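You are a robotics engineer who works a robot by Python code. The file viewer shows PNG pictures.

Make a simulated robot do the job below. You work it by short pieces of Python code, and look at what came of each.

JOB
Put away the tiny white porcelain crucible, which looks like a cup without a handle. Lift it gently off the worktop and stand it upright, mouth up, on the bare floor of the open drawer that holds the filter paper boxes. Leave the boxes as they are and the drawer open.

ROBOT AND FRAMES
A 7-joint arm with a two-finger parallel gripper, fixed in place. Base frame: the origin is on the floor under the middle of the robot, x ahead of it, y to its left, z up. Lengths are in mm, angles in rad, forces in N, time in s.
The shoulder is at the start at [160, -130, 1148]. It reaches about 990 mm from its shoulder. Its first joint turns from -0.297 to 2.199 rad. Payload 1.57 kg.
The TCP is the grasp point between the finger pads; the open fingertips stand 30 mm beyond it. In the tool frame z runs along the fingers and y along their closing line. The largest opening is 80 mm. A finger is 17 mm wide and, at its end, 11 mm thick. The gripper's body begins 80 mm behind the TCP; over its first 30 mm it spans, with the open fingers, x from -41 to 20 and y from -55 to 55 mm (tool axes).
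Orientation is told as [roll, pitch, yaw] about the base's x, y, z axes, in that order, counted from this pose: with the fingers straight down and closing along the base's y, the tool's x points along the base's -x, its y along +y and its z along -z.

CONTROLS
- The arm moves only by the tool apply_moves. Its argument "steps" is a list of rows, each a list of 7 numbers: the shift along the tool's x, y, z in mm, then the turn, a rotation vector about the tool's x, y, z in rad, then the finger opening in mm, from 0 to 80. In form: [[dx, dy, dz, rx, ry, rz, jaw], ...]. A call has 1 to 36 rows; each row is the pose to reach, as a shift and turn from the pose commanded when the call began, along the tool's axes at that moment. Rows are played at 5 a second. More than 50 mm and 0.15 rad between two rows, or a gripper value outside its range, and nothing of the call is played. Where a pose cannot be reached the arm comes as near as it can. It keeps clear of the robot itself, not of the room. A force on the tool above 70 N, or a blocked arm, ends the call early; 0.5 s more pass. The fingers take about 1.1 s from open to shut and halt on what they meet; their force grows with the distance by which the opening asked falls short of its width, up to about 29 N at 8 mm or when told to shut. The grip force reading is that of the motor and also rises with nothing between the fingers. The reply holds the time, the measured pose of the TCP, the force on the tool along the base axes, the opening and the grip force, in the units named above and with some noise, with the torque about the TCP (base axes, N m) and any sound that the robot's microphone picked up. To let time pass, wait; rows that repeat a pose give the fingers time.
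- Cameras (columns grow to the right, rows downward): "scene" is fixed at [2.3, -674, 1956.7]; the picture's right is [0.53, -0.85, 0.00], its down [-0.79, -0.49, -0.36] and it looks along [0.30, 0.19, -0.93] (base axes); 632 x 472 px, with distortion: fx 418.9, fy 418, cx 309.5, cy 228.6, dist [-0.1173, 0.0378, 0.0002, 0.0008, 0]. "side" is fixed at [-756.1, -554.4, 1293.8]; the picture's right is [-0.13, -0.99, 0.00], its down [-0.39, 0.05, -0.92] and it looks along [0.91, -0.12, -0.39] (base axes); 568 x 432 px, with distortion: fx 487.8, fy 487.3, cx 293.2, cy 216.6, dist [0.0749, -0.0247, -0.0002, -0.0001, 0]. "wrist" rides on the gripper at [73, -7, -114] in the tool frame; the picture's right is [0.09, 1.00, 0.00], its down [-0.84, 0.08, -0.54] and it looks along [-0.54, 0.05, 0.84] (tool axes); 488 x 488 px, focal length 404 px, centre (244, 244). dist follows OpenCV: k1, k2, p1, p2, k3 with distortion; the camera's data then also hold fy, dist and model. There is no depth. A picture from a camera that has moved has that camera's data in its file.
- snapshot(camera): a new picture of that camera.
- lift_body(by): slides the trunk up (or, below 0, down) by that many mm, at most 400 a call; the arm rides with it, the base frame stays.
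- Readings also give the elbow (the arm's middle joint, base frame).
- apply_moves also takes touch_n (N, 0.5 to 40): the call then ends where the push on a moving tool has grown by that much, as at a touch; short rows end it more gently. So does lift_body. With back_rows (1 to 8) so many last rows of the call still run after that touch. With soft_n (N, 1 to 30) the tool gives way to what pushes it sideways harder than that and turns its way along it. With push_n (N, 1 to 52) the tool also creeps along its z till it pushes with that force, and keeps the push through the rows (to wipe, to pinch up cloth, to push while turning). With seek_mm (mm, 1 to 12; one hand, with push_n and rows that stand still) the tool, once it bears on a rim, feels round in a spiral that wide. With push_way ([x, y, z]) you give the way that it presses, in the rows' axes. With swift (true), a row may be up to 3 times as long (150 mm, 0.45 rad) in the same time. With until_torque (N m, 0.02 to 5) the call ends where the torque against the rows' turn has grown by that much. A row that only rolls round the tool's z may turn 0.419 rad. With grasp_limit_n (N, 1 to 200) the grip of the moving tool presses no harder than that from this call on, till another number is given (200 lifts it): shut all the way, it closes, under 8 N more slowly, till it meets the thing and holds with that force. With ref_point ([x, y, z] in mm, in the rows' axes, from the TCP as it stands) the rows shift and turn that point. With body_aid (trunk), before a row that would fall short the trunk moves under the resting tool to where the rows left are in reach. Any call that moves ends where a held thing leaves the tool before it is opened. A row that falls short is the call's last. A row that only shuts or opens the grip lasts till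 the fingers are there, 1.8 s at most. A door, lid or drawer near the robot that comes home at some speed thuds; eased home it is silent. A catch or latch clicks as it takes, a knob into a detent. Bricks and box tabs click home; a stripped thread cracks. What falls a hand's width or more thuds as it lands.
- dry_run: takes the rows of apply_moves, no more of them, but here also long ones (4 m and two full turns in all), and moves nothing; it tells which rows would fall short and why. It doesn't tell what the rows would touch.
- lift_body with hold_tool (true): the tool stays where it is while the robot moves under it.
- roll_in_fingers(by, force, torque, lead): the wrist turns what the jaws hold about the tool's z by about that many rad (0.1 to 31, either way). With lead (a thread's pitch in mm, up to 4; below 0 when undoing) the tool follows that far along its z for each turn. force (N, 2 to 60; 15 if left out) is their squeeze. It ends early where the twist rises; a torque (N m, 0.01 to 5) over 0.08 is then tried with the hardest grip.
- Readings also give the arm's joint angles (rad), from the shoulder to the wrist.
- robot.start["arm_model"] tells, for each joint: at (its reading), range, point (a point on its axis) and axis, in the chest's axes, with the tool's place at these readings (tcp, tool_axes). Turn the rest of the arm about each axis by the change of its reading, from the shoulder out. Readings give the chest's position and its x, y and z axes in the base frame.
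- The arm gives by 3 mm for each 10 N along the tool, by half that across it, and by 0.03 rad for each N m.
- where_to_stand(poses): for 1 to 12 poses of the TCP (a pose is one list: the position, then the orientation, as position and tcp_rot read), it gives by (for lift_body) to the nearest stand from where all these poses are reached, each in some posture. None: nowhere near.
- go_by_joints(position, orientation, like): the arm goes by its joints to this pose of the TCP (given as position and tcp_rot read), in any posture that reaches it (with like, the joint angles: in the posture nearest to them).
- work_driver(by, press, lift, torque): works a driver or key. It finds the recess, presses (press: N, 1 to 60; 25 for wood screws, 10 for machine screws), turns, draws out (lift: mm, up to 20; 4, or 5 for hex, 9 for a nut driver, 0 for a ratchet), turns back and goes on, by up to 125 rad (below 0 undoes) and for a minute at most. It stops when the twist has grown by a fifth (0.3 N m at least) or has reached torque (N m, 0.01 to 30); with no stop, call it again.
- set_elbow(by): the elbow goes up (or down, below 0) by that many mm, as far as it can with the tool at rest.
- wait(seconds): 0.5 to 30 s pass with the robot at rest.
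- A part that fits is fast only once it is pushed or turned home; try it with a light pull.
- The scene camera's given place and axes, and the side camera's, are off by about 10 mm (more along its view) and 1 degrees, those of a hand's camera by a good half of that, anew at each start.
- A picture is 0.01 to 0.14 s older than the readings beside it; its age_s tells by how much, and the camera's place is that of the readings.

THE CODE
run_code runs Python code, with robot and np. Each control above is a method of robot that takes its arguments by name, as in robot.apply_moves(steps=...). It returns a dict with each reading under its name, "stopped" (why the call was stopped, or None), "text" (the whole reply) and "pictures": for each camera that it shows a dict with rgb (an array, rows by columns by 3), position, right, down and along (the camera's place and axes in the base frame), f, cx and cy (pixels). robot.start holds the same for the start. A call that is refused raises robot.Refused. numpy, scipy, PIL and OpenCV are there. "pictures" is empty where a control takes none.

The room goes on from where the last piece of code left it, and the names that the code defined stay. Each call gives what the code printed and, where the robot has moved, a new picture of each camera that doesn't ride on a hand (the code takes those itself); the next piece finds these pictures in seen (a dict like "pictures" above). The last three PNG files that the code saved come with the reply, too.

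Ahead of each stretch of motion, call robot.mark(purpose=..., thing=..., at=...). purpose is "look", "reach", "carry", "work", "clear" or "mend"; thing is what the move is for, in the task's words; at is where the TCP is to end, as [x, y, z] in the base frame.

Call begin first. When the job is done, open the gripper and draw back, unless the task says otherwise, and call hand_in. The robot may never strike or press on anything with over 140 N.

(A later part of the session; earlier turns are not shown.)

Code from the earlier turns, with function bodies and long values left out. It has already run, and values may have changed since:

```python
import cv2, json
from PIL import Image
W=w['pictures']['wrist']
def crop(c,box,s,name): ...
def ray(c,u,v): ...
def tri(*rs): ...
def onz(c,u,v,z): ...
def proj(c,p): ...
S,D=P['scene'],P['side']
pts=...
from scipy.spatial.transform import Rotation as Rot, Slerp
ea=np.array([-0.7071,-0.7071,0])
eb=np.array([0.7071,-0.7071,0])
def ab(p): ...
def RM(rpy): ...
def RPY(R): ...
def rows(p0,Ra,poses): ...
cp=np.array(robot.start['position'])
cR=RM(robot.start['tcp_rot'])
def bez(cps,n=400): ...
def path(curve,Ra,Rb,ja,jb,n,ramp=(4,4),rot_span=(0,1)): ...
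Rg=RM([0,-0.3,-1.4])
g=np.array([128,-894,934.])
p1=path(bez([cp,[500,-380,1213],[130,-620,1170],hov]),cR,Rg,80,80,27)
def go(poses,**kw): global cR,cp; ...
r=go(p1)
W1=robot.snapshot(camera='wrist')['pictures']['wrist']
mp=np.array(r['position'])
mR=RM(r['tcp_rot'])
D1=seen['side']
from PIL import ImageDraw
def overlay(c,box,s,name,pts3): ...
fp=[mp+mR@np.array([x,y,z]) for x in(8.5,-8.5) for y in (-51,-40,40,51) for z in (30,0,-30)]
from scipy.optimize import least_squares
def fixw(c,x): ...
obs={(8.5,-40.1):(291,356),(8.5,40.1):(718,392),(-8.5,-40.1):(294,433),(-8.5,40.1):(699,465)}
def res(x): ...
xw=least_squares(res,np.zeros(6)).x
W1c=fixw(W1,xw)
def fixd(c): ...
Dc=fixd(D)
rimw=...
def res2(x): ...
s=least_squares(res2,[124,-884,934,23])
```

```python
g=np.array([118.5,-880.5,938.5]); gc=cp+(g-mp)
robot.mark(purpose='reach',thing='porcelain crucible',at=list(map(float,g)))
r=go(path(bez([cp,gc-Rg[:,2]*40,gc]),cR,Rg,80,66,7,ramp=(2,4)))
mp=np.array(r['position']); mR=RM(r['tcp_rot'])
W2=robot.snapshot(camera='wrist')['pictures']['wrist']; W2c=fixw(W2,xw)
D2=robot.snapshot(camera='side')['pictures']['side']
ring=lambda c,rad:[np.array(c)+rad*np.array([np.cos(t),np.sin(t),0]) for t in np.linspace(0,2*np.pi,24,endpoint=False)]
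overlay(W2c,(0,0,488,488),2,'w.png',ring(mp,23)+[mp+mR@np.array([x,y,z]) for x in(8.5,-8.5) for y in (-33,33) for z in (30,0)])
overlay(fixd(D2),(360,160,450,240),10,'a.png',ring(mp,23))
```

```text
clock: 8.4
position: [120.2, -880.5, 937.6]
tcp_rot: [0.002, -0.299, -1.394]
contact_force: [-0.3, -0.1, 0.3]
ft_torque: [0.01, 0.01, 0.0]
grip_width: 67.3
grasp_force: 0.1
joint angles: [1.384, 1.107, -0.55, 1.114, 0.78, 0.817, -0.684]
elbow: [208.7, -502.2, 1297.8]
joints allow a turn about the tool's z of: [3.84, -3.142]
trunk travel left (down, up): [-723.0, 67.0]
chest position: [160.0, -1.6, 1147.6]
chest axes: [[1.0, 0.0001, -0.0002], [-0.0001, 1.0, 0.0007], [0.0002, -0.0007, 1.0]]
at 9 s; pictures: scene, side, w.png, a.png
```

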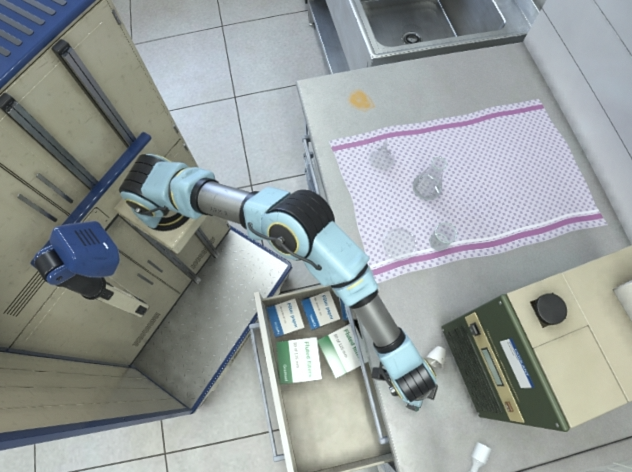

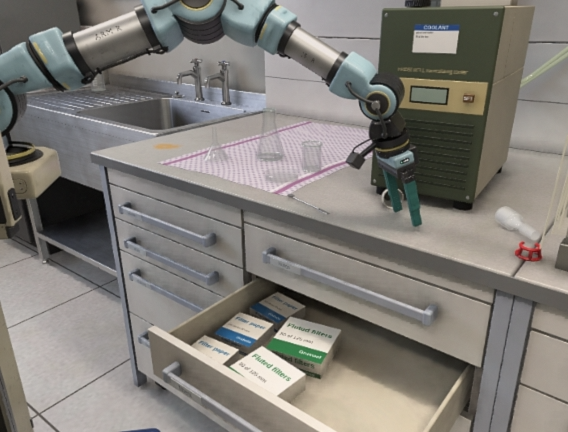

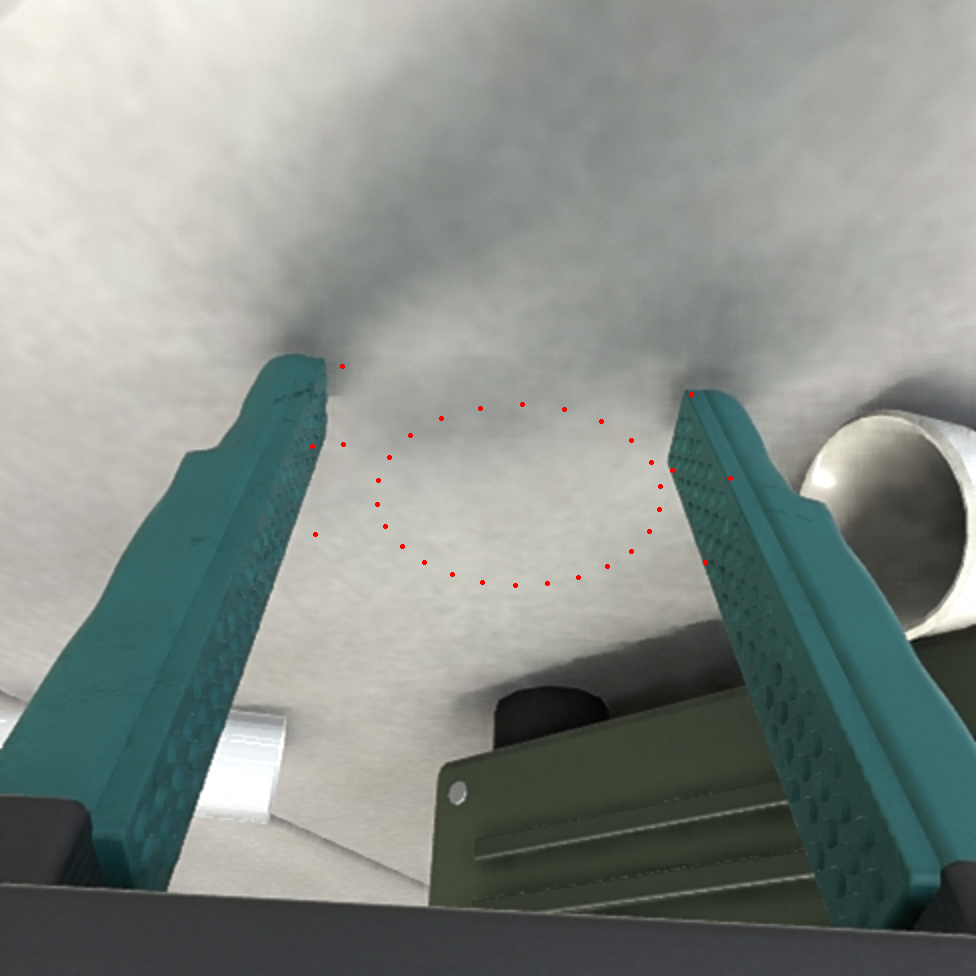

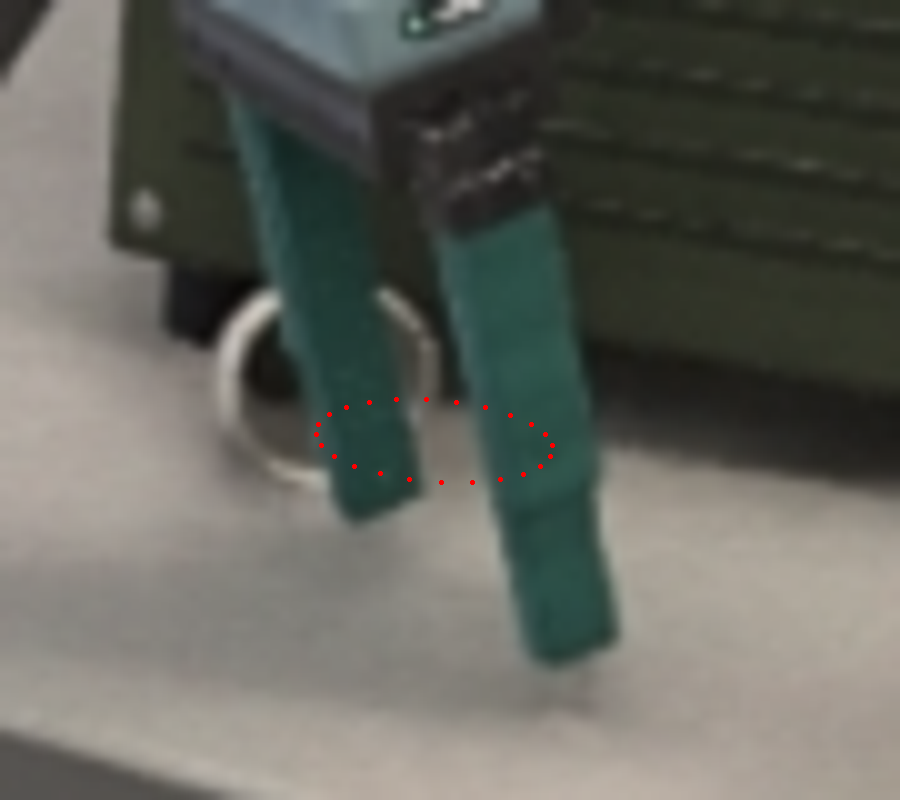

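```python
def snaps():
    return [robot.snapshot(camera=k)['pictures'][k] for k in ('scene','side','wrist')]
S3,D3,W3=snaps()
crop(S3,(370,300,500,430),7,'a.png'); crop(D3,(340,150,450,240),9,'b.png'); crop(W3,(0,0,488,488),2,'w.png')
print(tri(ray(W1c,224,285),ray(W2c,228,396)))
print(tri(ray(W1c,154,268),ray(W2c,142.5,357.5)))
print(W2['position'],mR.T@(W2['position']-mp), W3['position'])
print(cp,RPY(cR))
```

```text
(array([  144.6, -1027.7,   931.7]), [0.7, 0.7])
(array([   88.7, -1071.8,   895.7]), [0.7, 0.7])
[  94.1 -780.  1025. ] [  73.18565911   -7.78949608 -114.0324649 ] [  94.1 -780.  1025. ]
[ 117.62827111 -878.63407075  937.35696647] [ 1.11022302e-16 -3.00000000e-01 -1.40000000e+00]
at 9 s; pictures: a.png, b.png, w.png
```

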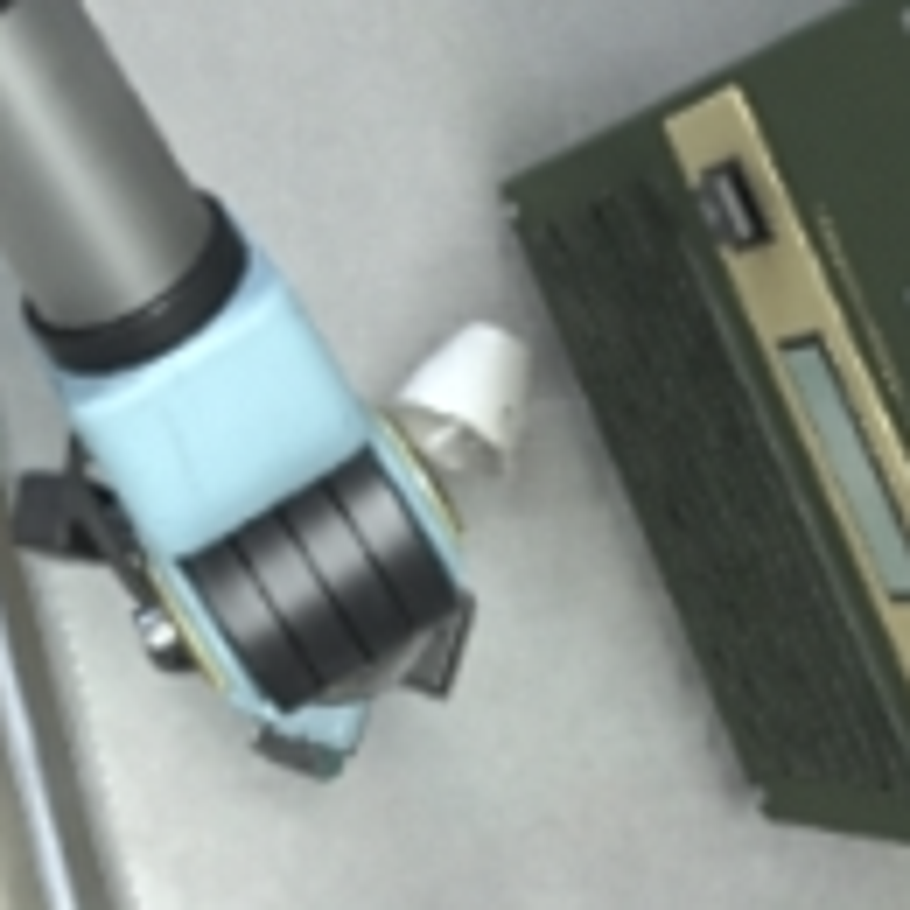

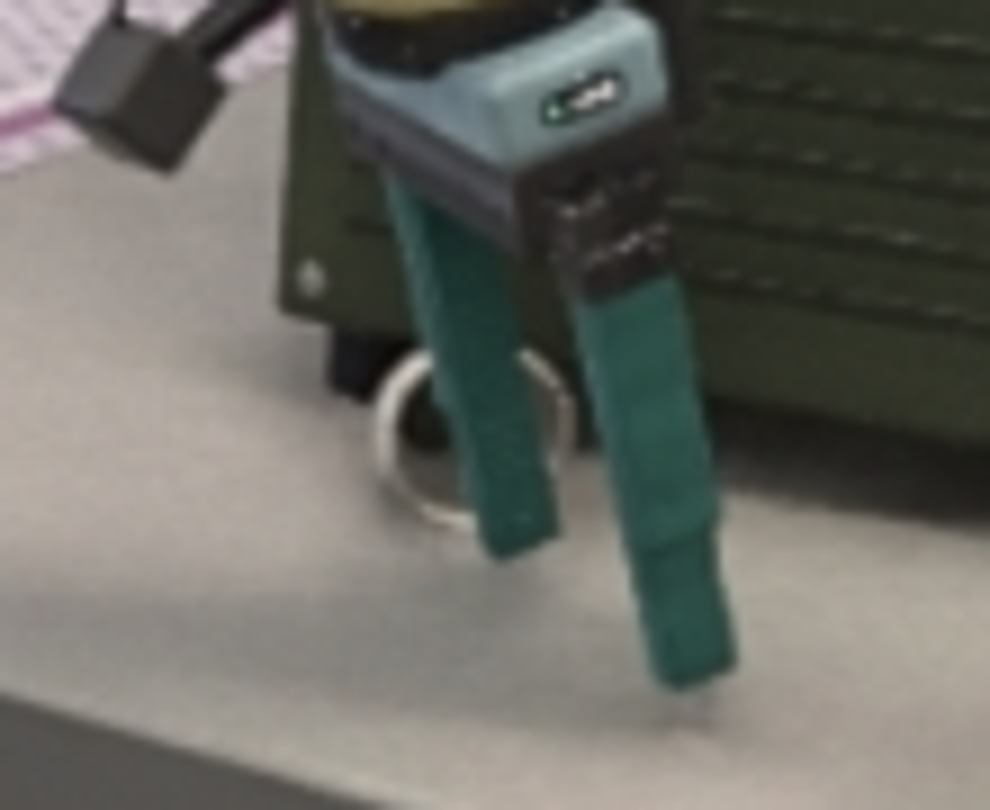

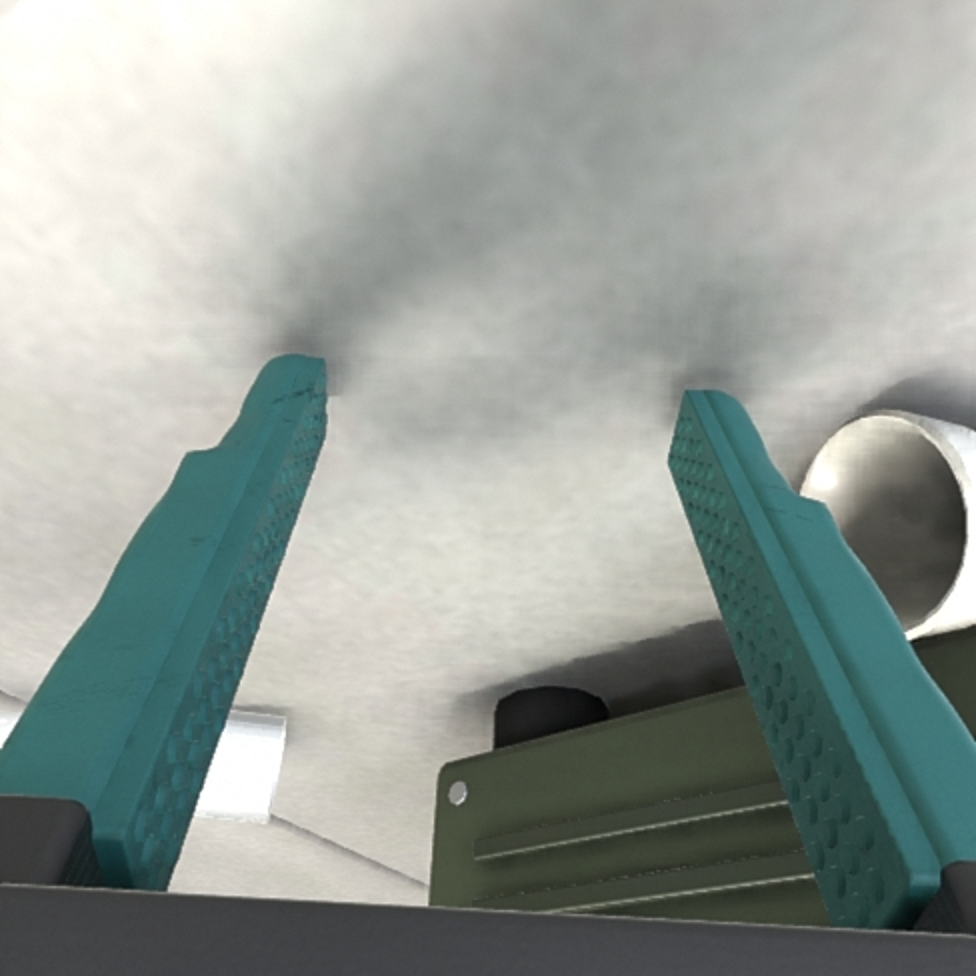

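```python
def avg(cam,n=8):
    cs=[robot.snapshot(camera=cam)['pictures'][cam] for i in range(n)]
    d=dict(cs[-1]); d['rgb']=np.mean([c['rgb'].astype(float) for c in cs],axis=0).round().astype(np.uint8); return d
S3,D3,W3=avg('scene',4),avg('side',4),avg('wrist',2)
crop(S3,(415,335,465,380),20,'a.png'); crop(D3,(365,172,415,217),20,'b.png'); crop(W3,(378,190,488,330),7,'c.png')
```

```text
at 9 s; pictures: a.png, b.png, c.png
```

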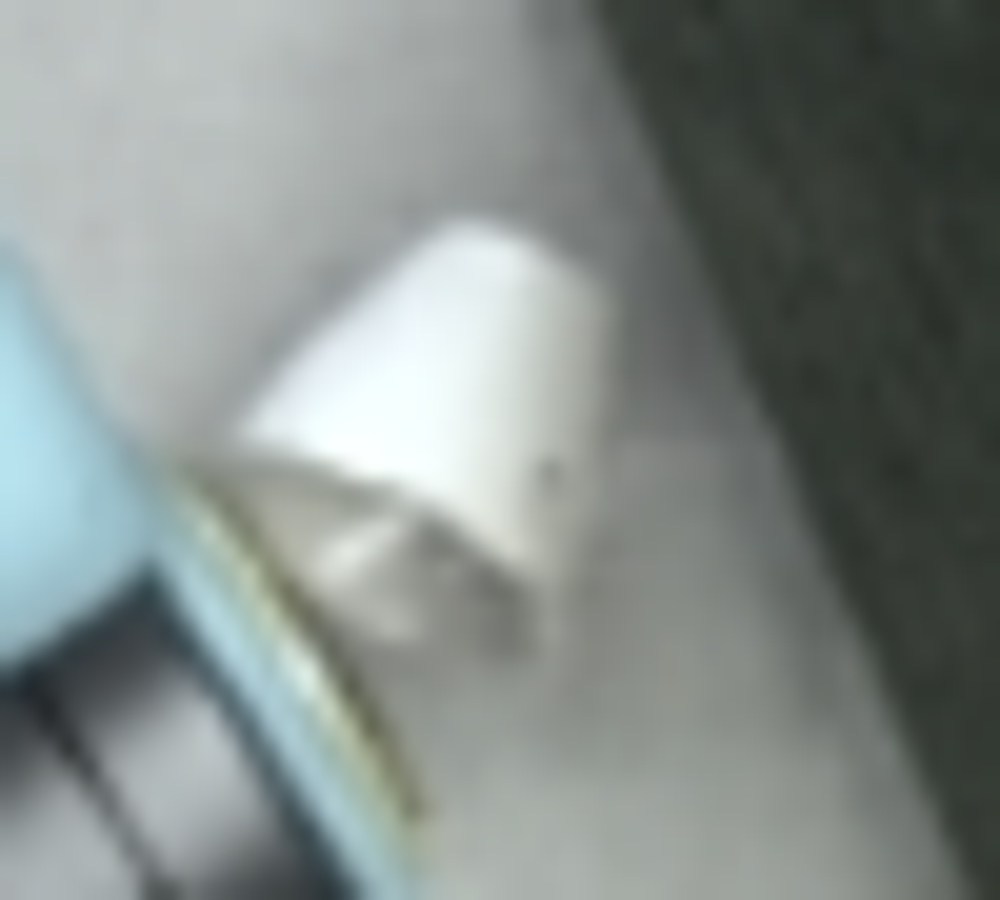

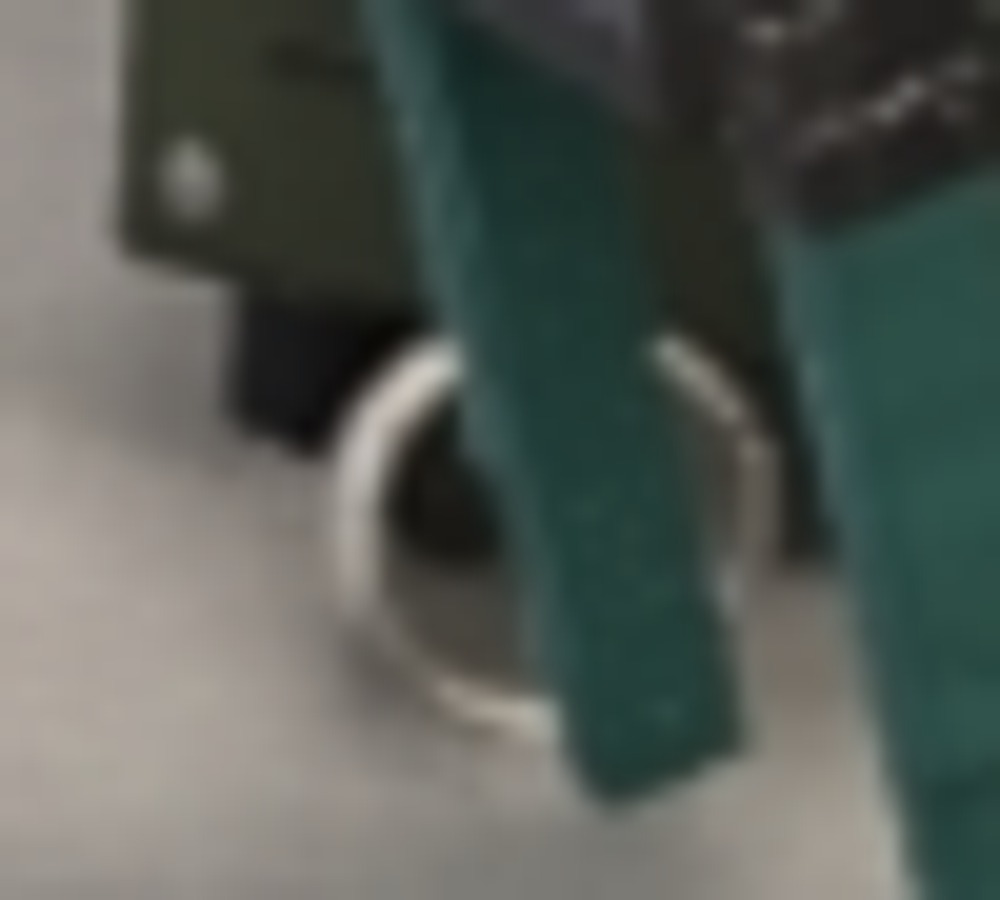

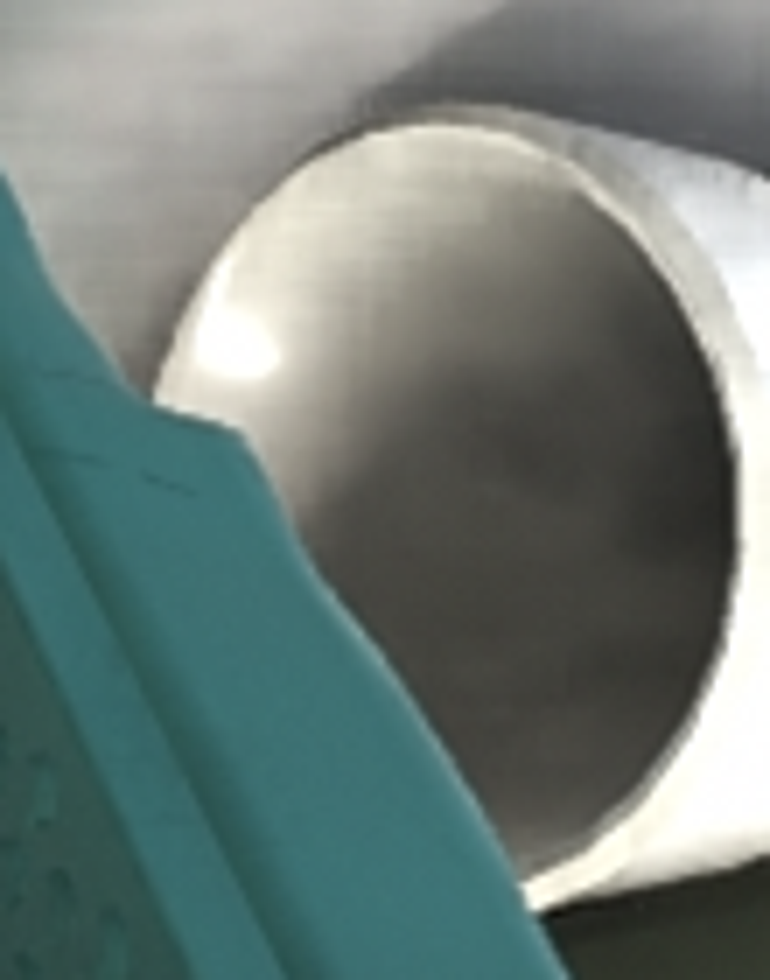

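```python
def sheet(items,name,h=12,s=12,cols=4):
    T=2*h*s; im=Image.new('RGB',(T*cols,T*((len(items)+cols-1)//cols)))
    for i,(c,u,v) in enumerate(items):
        M=np.array([[1/s,0,u-h],[0,1/s,v-h]])
        t=Image.fromarray(cv2.warpAffine(c['rgb'],M,(T,T),flags=cv2.INTER_CUBIC|cv2.WARP_INVERSE_MAP)); d=ImageDraw.Draw(t)
        d.ellipse([T/2-2,T/2-2,T/2+2,T/2+2],fill='red'); d.text((3,3),f'{i}: {u},{v}',fill='red'); d.rectangle([0,0,T-1,T-1],outline='black')
        im.paste(t,((i%cols)*T,(i//cols)*T))
    im.save(name)
sheet([(D,468,199),(D,374,180.5),(S,478,413),(S,443,329.5),(W1,224,285),(W3,228,396),(S,171,68),(S,199,82),
(S,297,80.5),(D,91,153.5),(W,156,306),(S,235,96.5),(W,296,103),(S,499.5,302.5),(D,386,14.5),(D,495.5,13.5)],'a.png')
p0=np.array(robot.start['position']); Ra=RM(robot.start['tcp_rot'])
print([proj(S,p0+Ra@np.array([0,y,30])) for y in (45,-45)])
print(onz(S,235,96.5,0),onz(S,251,185,0),onz(S,222,25.5,0),onz(W,296,103,0),onz(W,261,306,0))
crop(S,(120,0,240,100),9,'b.png')
```

```text
[array([158.87231803,  61.19515082]), array([187.182263  ,  75.49436002])]
[1112.5  521.4    0. ] [688.  110.5   0. ] [1533.   933.2    0. ] [662.7 167.8   0. ] [1522.6  156.2    0. ]
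at 9 s; pictures: a.png, b.png
```

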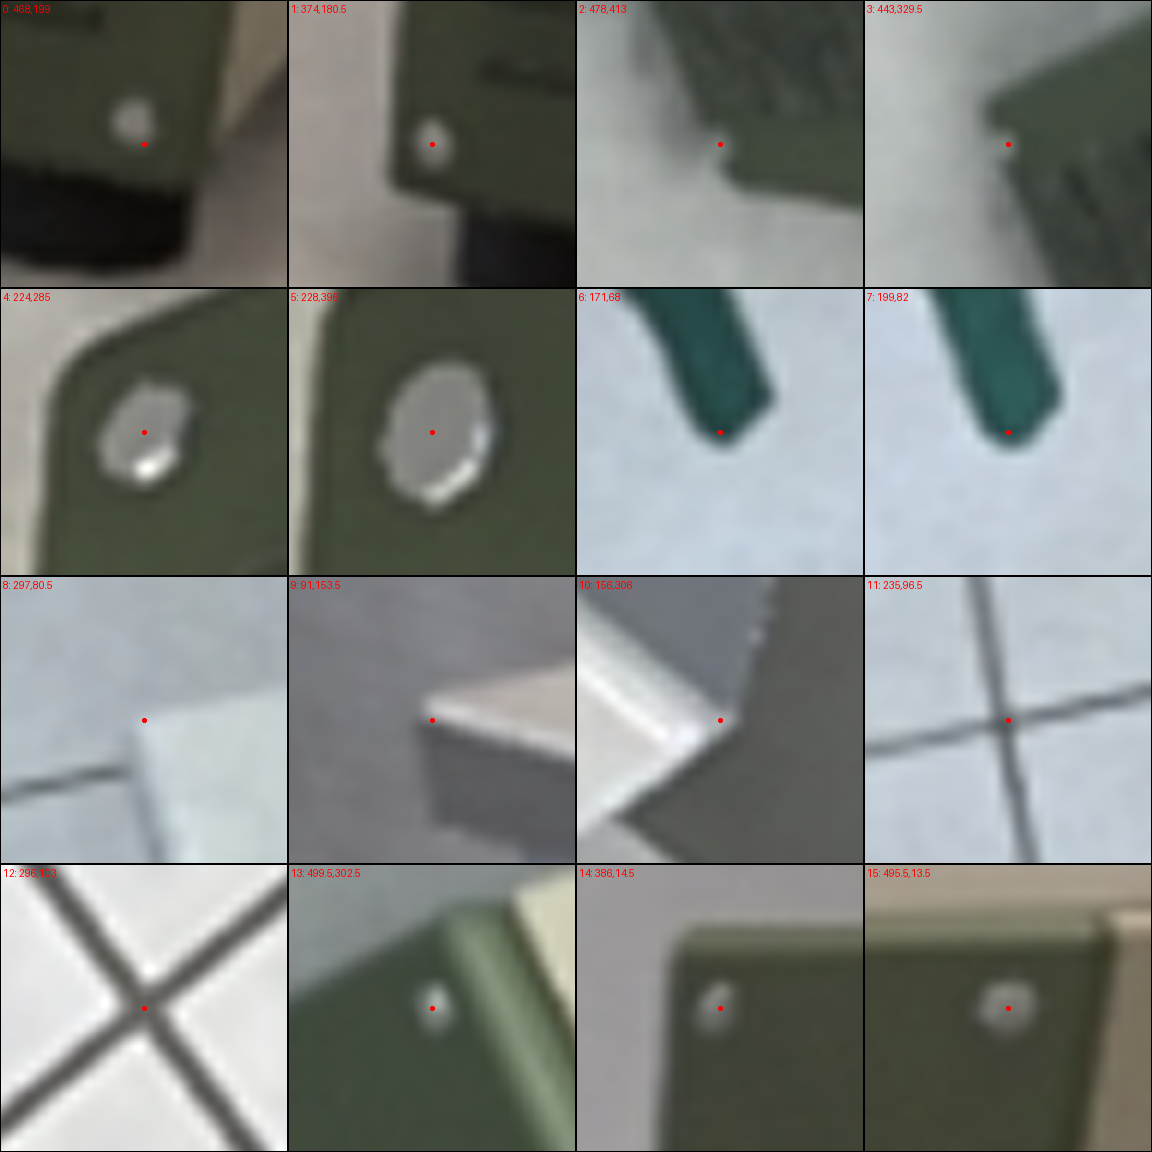

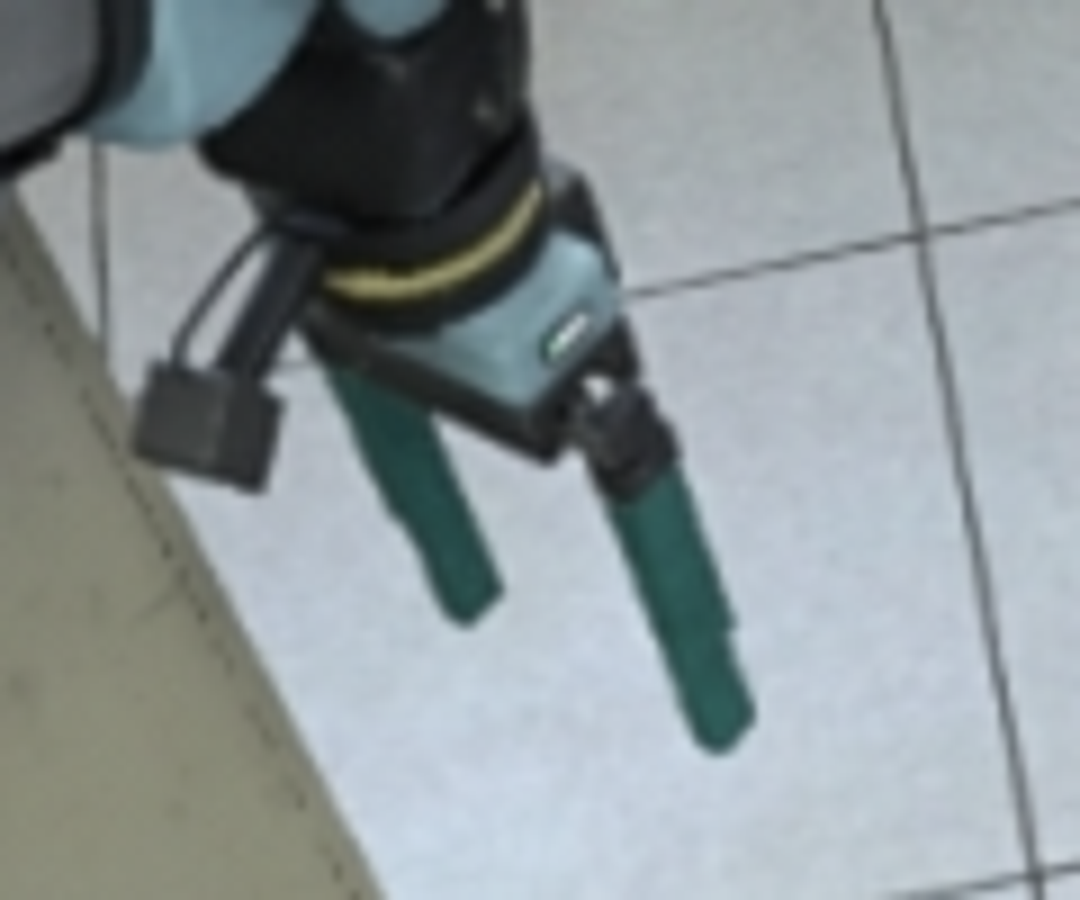

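```python
mp1=np.array([124.1,-868.2,1025.9]); mR1=RM([0.003,-0.297,-1.4]); mp3=mp.copy(); mR3=mR.copy()
cams={'S':(S,0),'D':(D,1),'W':(W,2),'W1':(W1,2),'W3':(W3,2)}
known=[('S',p0+Ra@[8.5,40,30],(170.8,69.3),1),('S',p0+Ra@[-8.5,40,30],(175.6,65.2),1),('S',p0+Ra@[8.5,-50,30],(199.3,83.5),1.2),('S',p0+Ra@[-8.5,-50,30],(203.6,79.3),1.2),
('D',mp1+mR1@[8.5,40,30],(389.8,170.5),.8),('D',mp1+mR1@[-8.5,40,30],(397.8,167.5),.8),('D',mp1+mR1@[8.5,-50,29],(412.3,184),.8),('D',mp1+mR1@[-8.5,-50,29],(420.9,181.7),.8),
('D',mp3+mR3@[8.5,33.6,30],(394.8,212),.8),('D',mp3+mR3@[-8.5,33.6,30],(401.9,209.25),.8),('D',mp3+mR3@[8.5,-43.6,29],(414.3,226.4),.8),('D',mp3+mR3@[-8.5,-43.6,29],(421.7,223.7),.8)]
for (a,b),uv in obs.items():
    known.append(('W1',mp1+mR1@[a,b,30],np.array(uv)/2-.5,2.5)); known.append(('W',p0+Ra@[a,b,30],np.array(uv)/2-.5,2.5))
for (a,b),uv in {(8.5,-33.6):(325,358),(8.5,33.6):(686,390),(-8.5,-33.6):(326,435),(-8.5,33.6):(668,462)}.items(): known.append(('W3',mp3+mR3@[a,b,30],np.array(uv)/2-.5,2.5))
free={'sBR':[('D',(467.1,197.2),.4),('S',(478,413),.5),('W1',(224,285),1.5),('W3',(228.4,396),1.5)],
'sBL':[('D',(374.1,180.5),.4),('S',(442.8,329.5),.5)],
'sTL':[('D',(385.7,14.4),.4),('S',(499.7,302.4),.4)],
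'corner':[('S',(296.5,80.5),1),('D',(90.3,152.2),1),('W',(154,307.3),2)],
'tile':[('S',(251,185),1),('W',(296,103),1.5)],
'rim':[('S',pts['rim'][0],.4),('D',pts['rim'][1],.4),('W1',tuple(proj(W1c,s.x[:3])),1.5)]}
for k in ('drawer front left top','towel front right','towel front left','upper handle right','upper handle left','green box 2 corner FR','green box 2 corner FL','green box 1 corner BR','green box 1 corner BL','spatula tip'):
    free[k]=[('S',pts[k][0],1.2),('D',pts[k][1],1.2)]
def BA():
    names=list(free)
    x0=np.r_[np.zeros(18),np.concatenate([tri(*[ray(cams[c][0],*uv) for c,uv,_ in free[k]])[0] for k in names])]
    def rs(x):
        C={k:fixw(c,x[6*i:6*i+6]) for k,(c,i) in cams.items()}; e=[]
        for c,p,uv,sg in known: e+=list((proj(C[c],p)-uv)/sg)
        for j,k in enumerate(names):
            p=x[18+3*j:21+3*j]
            for c,uv,sg in free[k]: e+=list((proj(C[c],p)-uv)/sg)
            if k=='tile': e.append(p[2]/2)
        return np.r_[e,x[:18]/np.array([8,8,14,.014,.014,.014]*2+[4,4,7,.008,.008,.008])]
    sol=least_squares(rs,x0,x_scale='jac'); x=sol.x
    print(x[:18].reshape(3,6).round(3)); print(np.round(sol.fun,1))
    for j,k in enumerate(names): print(k,x[18+3*j:21+3*j].round(1),ab(x[18+3*j:21+3*j]))
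    return x
np.set_printoptions(suppress=True,linewidth=150)
X=BA(); xs,xd,xw=X[:6],X[6:12],X[12:18]
S3c,D3c,W3c=fixw(S3,xs),fixw(D3,xd),fixw(W3,xw)
def axis(az,el): return np.array([np.cos(az)*np.cos(el),np.sin(az)*np.cos(el),np.sin(el)])
def circ_res(c,uvs,ctr,n,rad):
    e=[]
    for uv in uvs:
        o,d=ray(c,*uv); q=o+d*((ctr-o)@n)/(d@n); e.append(np.linalg.norm(q-ctr)-rad)
    return e
inner=[(378+u/7-.5,190+v/7-.5) for u,v in [(160,395),(215,275),(310,168),(440,124),(560,175),(660,275),(725,410),(738,540),(700,690),(620,810),(530,875)]]
outd=[(365+u/20-.5,172+v/20-.5) for u,v in [(355,520),(430,365),(670,352),(765,480),(490,710),(385,640)]]
def rl(x):
    n=axis(*x[3:5]); return circ_res(W3c,inner,x[:3],n,x[5])+circ_res(D3c,outd,x[:3],n,x[5]+1)+list(proj(S3c,x[:3])-(433.25,362.75))
sl=least_squares(rl,[195,-885,922,3.2,0.2,21]); print(sl.x,sl.fun.round(1))
print(onz(S3c,415+540/20-.5,335+265/20-.5,914),onz(S3c,433.25,362.75,922))
```

```text
[[ -2.417  -2.26  -16.86    0.003  -0.02   -0.004]
 [ -2.458  -4.673  -0.603  -0.001  -0.006   0.002]
 [ -1.556  -2.715   4.568  -0.005  -0.004  -0.002]]
[ 0.3  0.2 -0.1 -0.3 -0.3  0.1 -0.3 -0.3  0.4  0.1 -0.2  0.   0.4  0.3 -0.3 -1.1 -0.2  0.5 -0.   0.1 -0.8  0.2 -0.3 -0.6 -1.2 -1.7  0.2  0.3 -0.8
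 -1.3 -0.6  0.6 -1.  -0.9  0.2  0.8 -1.2 -0.6 -1.   1.   1.8  0.3  0.8 -0.   1.8  0.8  0.6  0.8  0.3  0.4 -0.3  0.1 -0.3 -0.7  0.7  0.9 -0.2  0.
  0.2  0.2 -0.   0.   0.   0.  -0.1  0.1  0.   0.1 -0.1  0.2 -0.1  0.2 -0.1  0.2  0.   0.3 -0.1  0.3 -0.2 -0.1 -0.5 -0.3 -0.2  0.2  0.  -1.  -0.8
  1.1  0.   0.2  0.1 -0.2 -0.  -0.2 -0.2  0.2 -0.   0.5  0.4 -0.5 -0.   0.3  0.3 -0.3  0.   0.2  0.1 -0.1 -0.  -0.2 -0.1  0.2  0.  -0.2 -0.1  0.2
  0.   0.4  0.3 -0.4  0.  -0.3 -0.3 -1.2  0.2 -1.4 -0.3 -0.3 -0.6 -0.  -0.1 -0.4  0.1 -0.4 -0.7  0.7 -0.6 -0.5 -0.2]
sBR [  145.4 -1023.6   935.3] [621.  826.6 935.3]
sBL [ 276.2 -863.9  935.6] [415.6 806.2 935.6]
sTL [ 274.3 -863.5 1282.6] [ 416.6  804.5 1282.6]
corner [ 755.1 -120.8  895.9] [-448.5  619.4  895.9]
tile [669.7 160.8   0. ] [-587.2  359.9    0. ]
rim [ 119.2 -879.3  941.2] [537.5 706.1 941.2]
drawer front left top [ 139.5 -358.6  679.8] [154.9 352.2 679.8]
towel front right [ 300.4 -659.8  898.9] [254.2 678.9 898.9]
towel front left [ 608.3 -338.6  901.7] [-190.7  669.5  901.7]
upper handle right [ -24.7 -889.9  773.4] [646.7 611.8 773.4]
upper handle left [ 255.  -611.7  771.8] [252.2 612.9 771.8]
green box 2 corner FR [  54.  -706.7  616.7] [461.5 537.9 616.7]
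green box 2 corner FL [ 124.7 -598.3  610.5] [334.8 511.2 610.5]
green box 1 corner BR [  27.5 -670.3  616.1] [454.5 493.4 616.1]
green box 1 corner BL [ 127.7 -587.3  616. ] [325.  505.6 616. ]
spatula tip [ 178.4 -740.4  902.3] [397.4 649.8 902.3]
[ 190.8542169  -881.25478959  925.58761881    3.13693859    0.18261004   20.69885163] [ 0.3 -0.3 -0.3 -0.3 -1.1 -1.  -0.2  0.1 -0.1 -0.2 -0.1  1.   1.  -0.9  0.6  0.3  1.2 -1.   1.4]
[ 240.1 -885.2  914. ] [ 195.6 -882.6  922. ]
at 9 s; pictures: none, as the robot has not moved
```

```python
def Rv(v): return Rot.from_rotvec(v).as_matrix()
def grasp_pose(C,n,beta,phi,psi,t,inset=2):
    az=np.arctan2(n[1],n[0])-np.pi
    z=np.array([np.sin(beta),0,-np.cos(beta)]); x=np.array([np.cos(beta),0,np.sin(beta)]); R=np.array([x,np.cross(z,x),z]).T
    R=Rv([0,0,-psi])@Rv(n*phi)@Rv([0,0,az])@R
    return C-n*inset-R[:,2]*(30-t),R
def dcool(p): return (276.2-p[0])*0.7736+(-863.9-p[1])*-0.6337
def hull(j): return [np.array([x,sg*(j/2+y),z]) for x in(8.5,-8.5) for sg in(1,-1) for y,z in((0,30),(11,30),(16,2))]
bodyp=[np.array([x,y,z]) for x in(20,-41) for y in(55,-55) for z in(-80,-110)]+[np.array([73+a,-7+b,-114+c]) for a in(-20,30) for b in(-20,20) for c in(-30,15)]
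def report(p,R,j):
    F=[p+R@h for h in hull(j)]; B=[p+R@h for h in bodyp]; w=p-225*R[:,2]
    return dict(p=p.round(0),fz=round(min(f[2] for f in F),1),fc=round(min(map(dcool,F)),1),bz=round(min(f[2] for f in B)),bc=round(min(map(dcool,B))),wc=round(dcool(w)),reach=round(np.linalg.norm(w-[160,-131.5,1148])))
C=np.array([191.5,-881.5,924.5]); n=axis(3.137,0.18)
gp,gR=grasp_pose(C,n,np.radians(40),np.radians(5),np.radians(3),12)
print(gR,RPY(gR),report(gp,gR,70))
pre=gp-gR[:,2]*60+[0,0,15]
def prof(n,ramp):
    i=np.arange(n); v=np.minimum(1,np.minimum((i+1)/(ramp[0]+1),(n-i)/(ramp[1]+1))); return np.cumsum(v)/v.sum()
def along(curve,u):
    L=np.r_[0,np.cumsum(np.linalg.norm(np.diff(curve,axis=0),axis=1))]
    return np.array([np.interp(u*L[-1],L,curve[:,k]) for k in range(3)])
def swing(a,b):
    v=np.cross(a,b); s_=np.linalg.norm(v)
    return np.eye(3) if s_<1e-9 else Rv(v/s_*np.arctan2(s_,a@b))
def st(Ra,Rb,w):
    za,zb=Ra[:,2],Rb[:,2]; z=za+(zb-za)*w; z/=np.linalg.norm(z)
    tw=Rot.from_matrix((swing(za,zb)@Ra).T@Rb).as_rotvec()[2]
    return swing(za,z)@Ra@Rv([0,0,tw*w])
N=20
cur=bez([cp,cp+[-3,18,75],pre+[-15,3,12],pre])
us=np.r_[prof(14,(1,9)),np.ones(N-14)]; ws=np.r_[np.zeros(3),prof(N-3,(2,3))]
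p2=[(along(cur,u),st(cR,gR,w),66+6*w) for u,w in zip(us,ws)]
for q in p2: print(report(*q))
def chk(ps):
    a=[(cp,cR,0)]+ps
    print('max step',max(np.linalg.norm(np.array(b[0])-c[0]) for b,c in zip(a,a[1:])),max(Rot.from_matrix(b[1].T@c[1]).magnitude() for b,c in zip(a,a[1:])))
chk(p2)
Rup=Rv([0,0,0.85])@swing(n,np.array([0,0,1.]))@gR; Cin=gR.T@(C-gp)
T=590*ea+490*eb+[0,0,617]; pp=T-Rup@Cin; print(T,pp,RPY(Rup),report(pp,Rup,70))
print(robot.dry_run(steps=rows(cp,cR,p2+[(gp,gR,72),(gp+[-15,15,50],gR,72),(pp+[0,0,350],Rup,72),(pp+[0,0,150],Rup,72),(pp-[0,0,10],Rup,72)]))['text'])
```

```text
[[ 0.76809677 -0.04112699  0.63901168]
 [ 0.02338696 -0.99546769 -0.0921799 ]
 [ 0.63990656  0.08574763 -0.76365368]] [ 0.11181765  0.69437667 -3.11115412] {'p': array([ 182., -880.,  938.]), 'fz': np.float64(905.6), 'fc': np.float64(13.7), 'bz': 968, 'bc': 50, 'wc': 187, 'reach': 739}
{'p': array([ 117., -877.,  942.]), 'fz': np.float64(911.0), 'fc': np.float64(72.5), 'bz': 1006, 'bc': 66, 'wc': 164, 'reach': 683}
{'p': array([ 117., -875.,  952.]), 'fz': np.float64(920.6), 'fc': np.float64(74.1), 'bz': 1016, 'bc': 68, 'wc': 166, 'reach': 681}
{'p': array([ 117., -873.,  961.]), 'fz': np.float64(930.3), 'fc': np.float64(75.4), 'bz': 1026, 'bc': 69, 'wc': 167, 'reach': 679}
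{'p': array([ 118., -871.,  971.]), 'fz': np.float64(938.9), 'fc': np.float64(75.0), 'bz': 1035, 'bc': 71, 'wc': 170, 'reach': 679}
{'p': array([ 118., -870.,  981.]), 'fz': np.float64(946.4), 'fc': np.float64(73.1), 'bz': 1044, 'bc': 72, 'wc': 174, 'reach': 680}
{'p': array([ 120., -869.,  990.]), 'fz': np.float64(952.0), 'fc': np.float64(69.7), 'bz': 1052, 'bc': 74, 'wc': 180, 'reach': 682}
{'p': array([ 122., -868.,  997.]), 'fz': np.float64(956.8), 'fc': np.float64(65.8), 'bz': 1056, 'bc': 76, 'wc': 184, 'reach': 686}
{'p': array([ 126., -869., 1003.]), 'fz': np.float64(960.3), 'fc': np.float64(60.8), 'bz': 1059, 'bc': 77, 'wc': 187, 'reach': 690}
{'p': array([ 131., -871., 1005.]), 'fz': np.float64(960.7), 'fc': np.float64(54.7), 'bz': 1059, 'bc': 77, 'wc': 188, 'reach': 695}
{'p': array([ 136., -872., 1004.]), 'fz': np.float64(958.7), 'fc': np.float64(49.7), 'bz': 1056, 'bc': 78, 'wc': 189, 'reach': 700}
{'p': array([ 139., -873., 1002.]), 'fz': np.float64(955.8), 'fc': np.float64(46.5), 'bz': 1050, 'bc': 81, 'wc': 191, 'reach': 705}
{'p': array([ 141., -874., 1000.]), 'fz': np.float64(953.4), 'fc': np.float64(43.5), 'bz': 1043, 'bc': 81, 'wc': 194, 'reach': 710}
{'p': array([ 143., -874.,  999.]), 'fz': np.float64(952.2), 'fc': np.float64(41.5), 'bz': 1038, 'bc': 81, 'wc': 198, 'reach': 714}
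{'p': array([ 144., -874.,  999.]), 'fz': np.float64(952.4), 'fc': np.float64(40.8), 'bz': 1033, 'bc': 82, 'wc': 202, 'reach': 719}
{'p': array([ 144., -874.,  999.]), 'fz': np.float64(954.1), 'fc': np.float64(41.3), 'bz': 1030, 'bc': 85, 'wc': 207, 'reach': 723}
{'p': array([ 144., -874.,  999.]), 'fz': np.float64(956.6), 'fc': np.float64(42.2), 'bz': 1029, 'bc': 87, 'wc': 211, 'reach': 728}
{'p': array([ 144., -874.,  999.]), 'fz': np.float64(960.0), 'fc': np.float64(43.6), 'bz': 1028, 'bc': 89, 'wc': 215, 'reach': 733}
{'p': array([ 144., -874.,  999.]), 'fz': np.float64(963.0), 'fc': np.float64(44.8), 'bz': 1028, 'bc': 86, 'wc': 218, 'reach': 736}
{'p': array([ 144., -874.,  999.]), 'fz': np.float64(965.2), 'fc': np.float64(45.8), 'bz': 1029, 'bc': 84, 'wc': 219, 'reach': 739}
{'p': array([ 144., -874.,  999.]), 'fz': np.float64(966.3), 'fc': np.float64(46.3), 'bz': 1029, 'bc': 83, 'wc': 220, 'reach': 740}
max step 9.886035526690085 0.13642696543789212
[ -70.71  -763.668  617.   ] [ -64.30704203 -754.02510327  628.78465349] [ 0.06690776 -0.69581517 -2.26111205] {'p': array([ -64., -754.,  629.]), 'fz': np.float64(598.0), 'fc': np.float64(282.0), 'bz': 637, 'bc': 283, 'wc': 348, 'reach': 627}
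every row is in reach
at 9 s; pictures: scene, side
```

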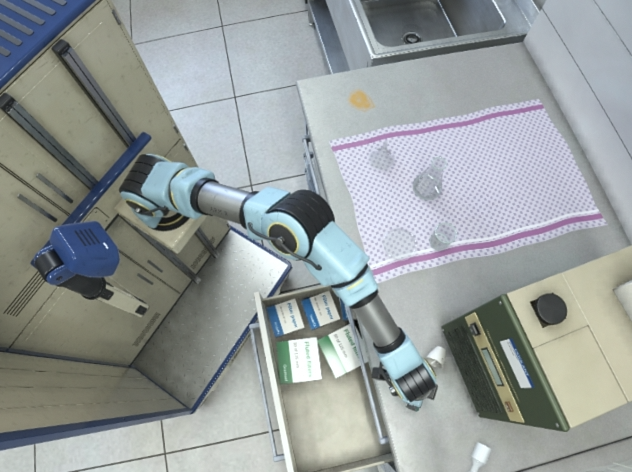

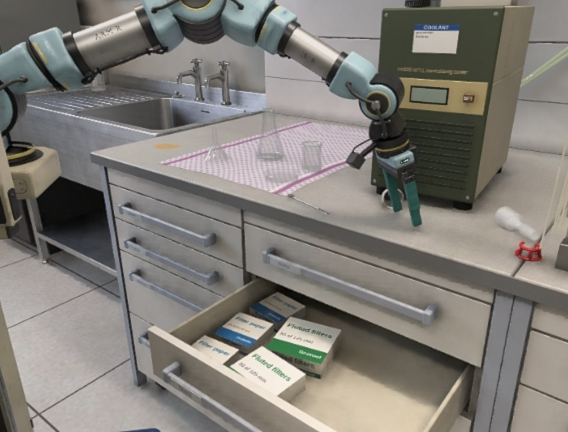

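```python
cur=bez([cp,cp+[-10,26,100],pre+[-28,12,32],pre])
us=prof(N,(1,17))
p2=[(along(cur,u),st(cR,gR,w),66+8*w) for u,w in zip(us,ws)]
print([round(min(np.linalg.norm(p+R@h-(C-n*15)) for h in hull(j))-28) for p,R,j in p2]); print([report(*q)['fc'] for q in p2]); chk(p2)
d=robot.dry_run(steps=rows(cp,cR,p2))['text']; print(d); assert d.startswith('every')
robot.mark(purpose='mend',thing='porcelain crucible',at=list(map(float,gp.round())))
r=go(p2)
mp=np.array(r['position']); mR=RM(r['tcp_rot']); mp4,mR4=mp,mR
S4,D4,W4=snaps()
def ring3(c,n,rad,k=24):
    u=np.cross(n,[0.3,0.9,0.1]);u/=np.linalg.norm(u);v=np.cross(n,u)
    return [c+rad*(u*np.cos(t)+v*np.sin(t)) for t in np.linspace(0,2*np.pi,k,endpoint=False)]
def model(C,n): return ring3(C,n,23)+ring3(C-40*n,n,12.5,16)
fpts=lambda j:[mp+mR@np.array([x,y,z]) for x in(8.5,-8.5) for y in (-j/2,j/2) for z in (30,0)]
overlay(fixw(W4,xw),(0,0,488,488),2,'w.png',model(C,n)+fpts(r['grip_width']))
overlay(fixw(D4,xd),(340,120,450,225),9,'a.png',model(C,n)+fpts(r['grip_width']))
```

```text
[16, 16, 20, 25, 32, 38, 45, 54, 62, 66, 64, 62, 60, 58, 57, 55, 52, 51, 51, 50]
[np.float64(73.0), np.float64(75.4), np.float64(77.8), np.float64(78.6), np.float64(78.1), np.float64(76.5), np.float64(75.1), np.float64(73.7), np.float64(71.6), np.float64(66.6), np.float64(61.1), np.float64(56.1), np.float64(51.9), np.float64(48.9), np.float64(46.8), np.float64(45.7), np.float64(45.4), np.float64(45.4), np.float64(45.6), np.float64(45.7)]
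max step 11.012527686495888 0.13642696543789212
every row is in reach
clock: 13.1
position: [145.6, -875.7, 998.8]
tcp_rot: [0.104, 0.698, -3.118]
contact_force: [0.0, 0.3, 0.6]
ft_torque: [-0.02, 0.02, -0.03]
grip_width: 73.1
grasp_force: 0.0
joint angles: [1.642, 1.255, -0.476, 0.677, 1.155, 1.499, 1.079]
elbow: [116.6, -522.2, 1238.6]
joints allow a turn about the tool's z of: [1.92, -4.189]
trunk travel left (down, up): [-723.0, 67.0]
chest position: [159.8, -1.6, 1148.1]
chest axes: [[1.0, 0.0, -0.0001], [0.0, 1.0, 0.0008], [0.0001, -0.0008, 1.0]]
at 13 s; pictures: scene, side, w.png, a.png
```

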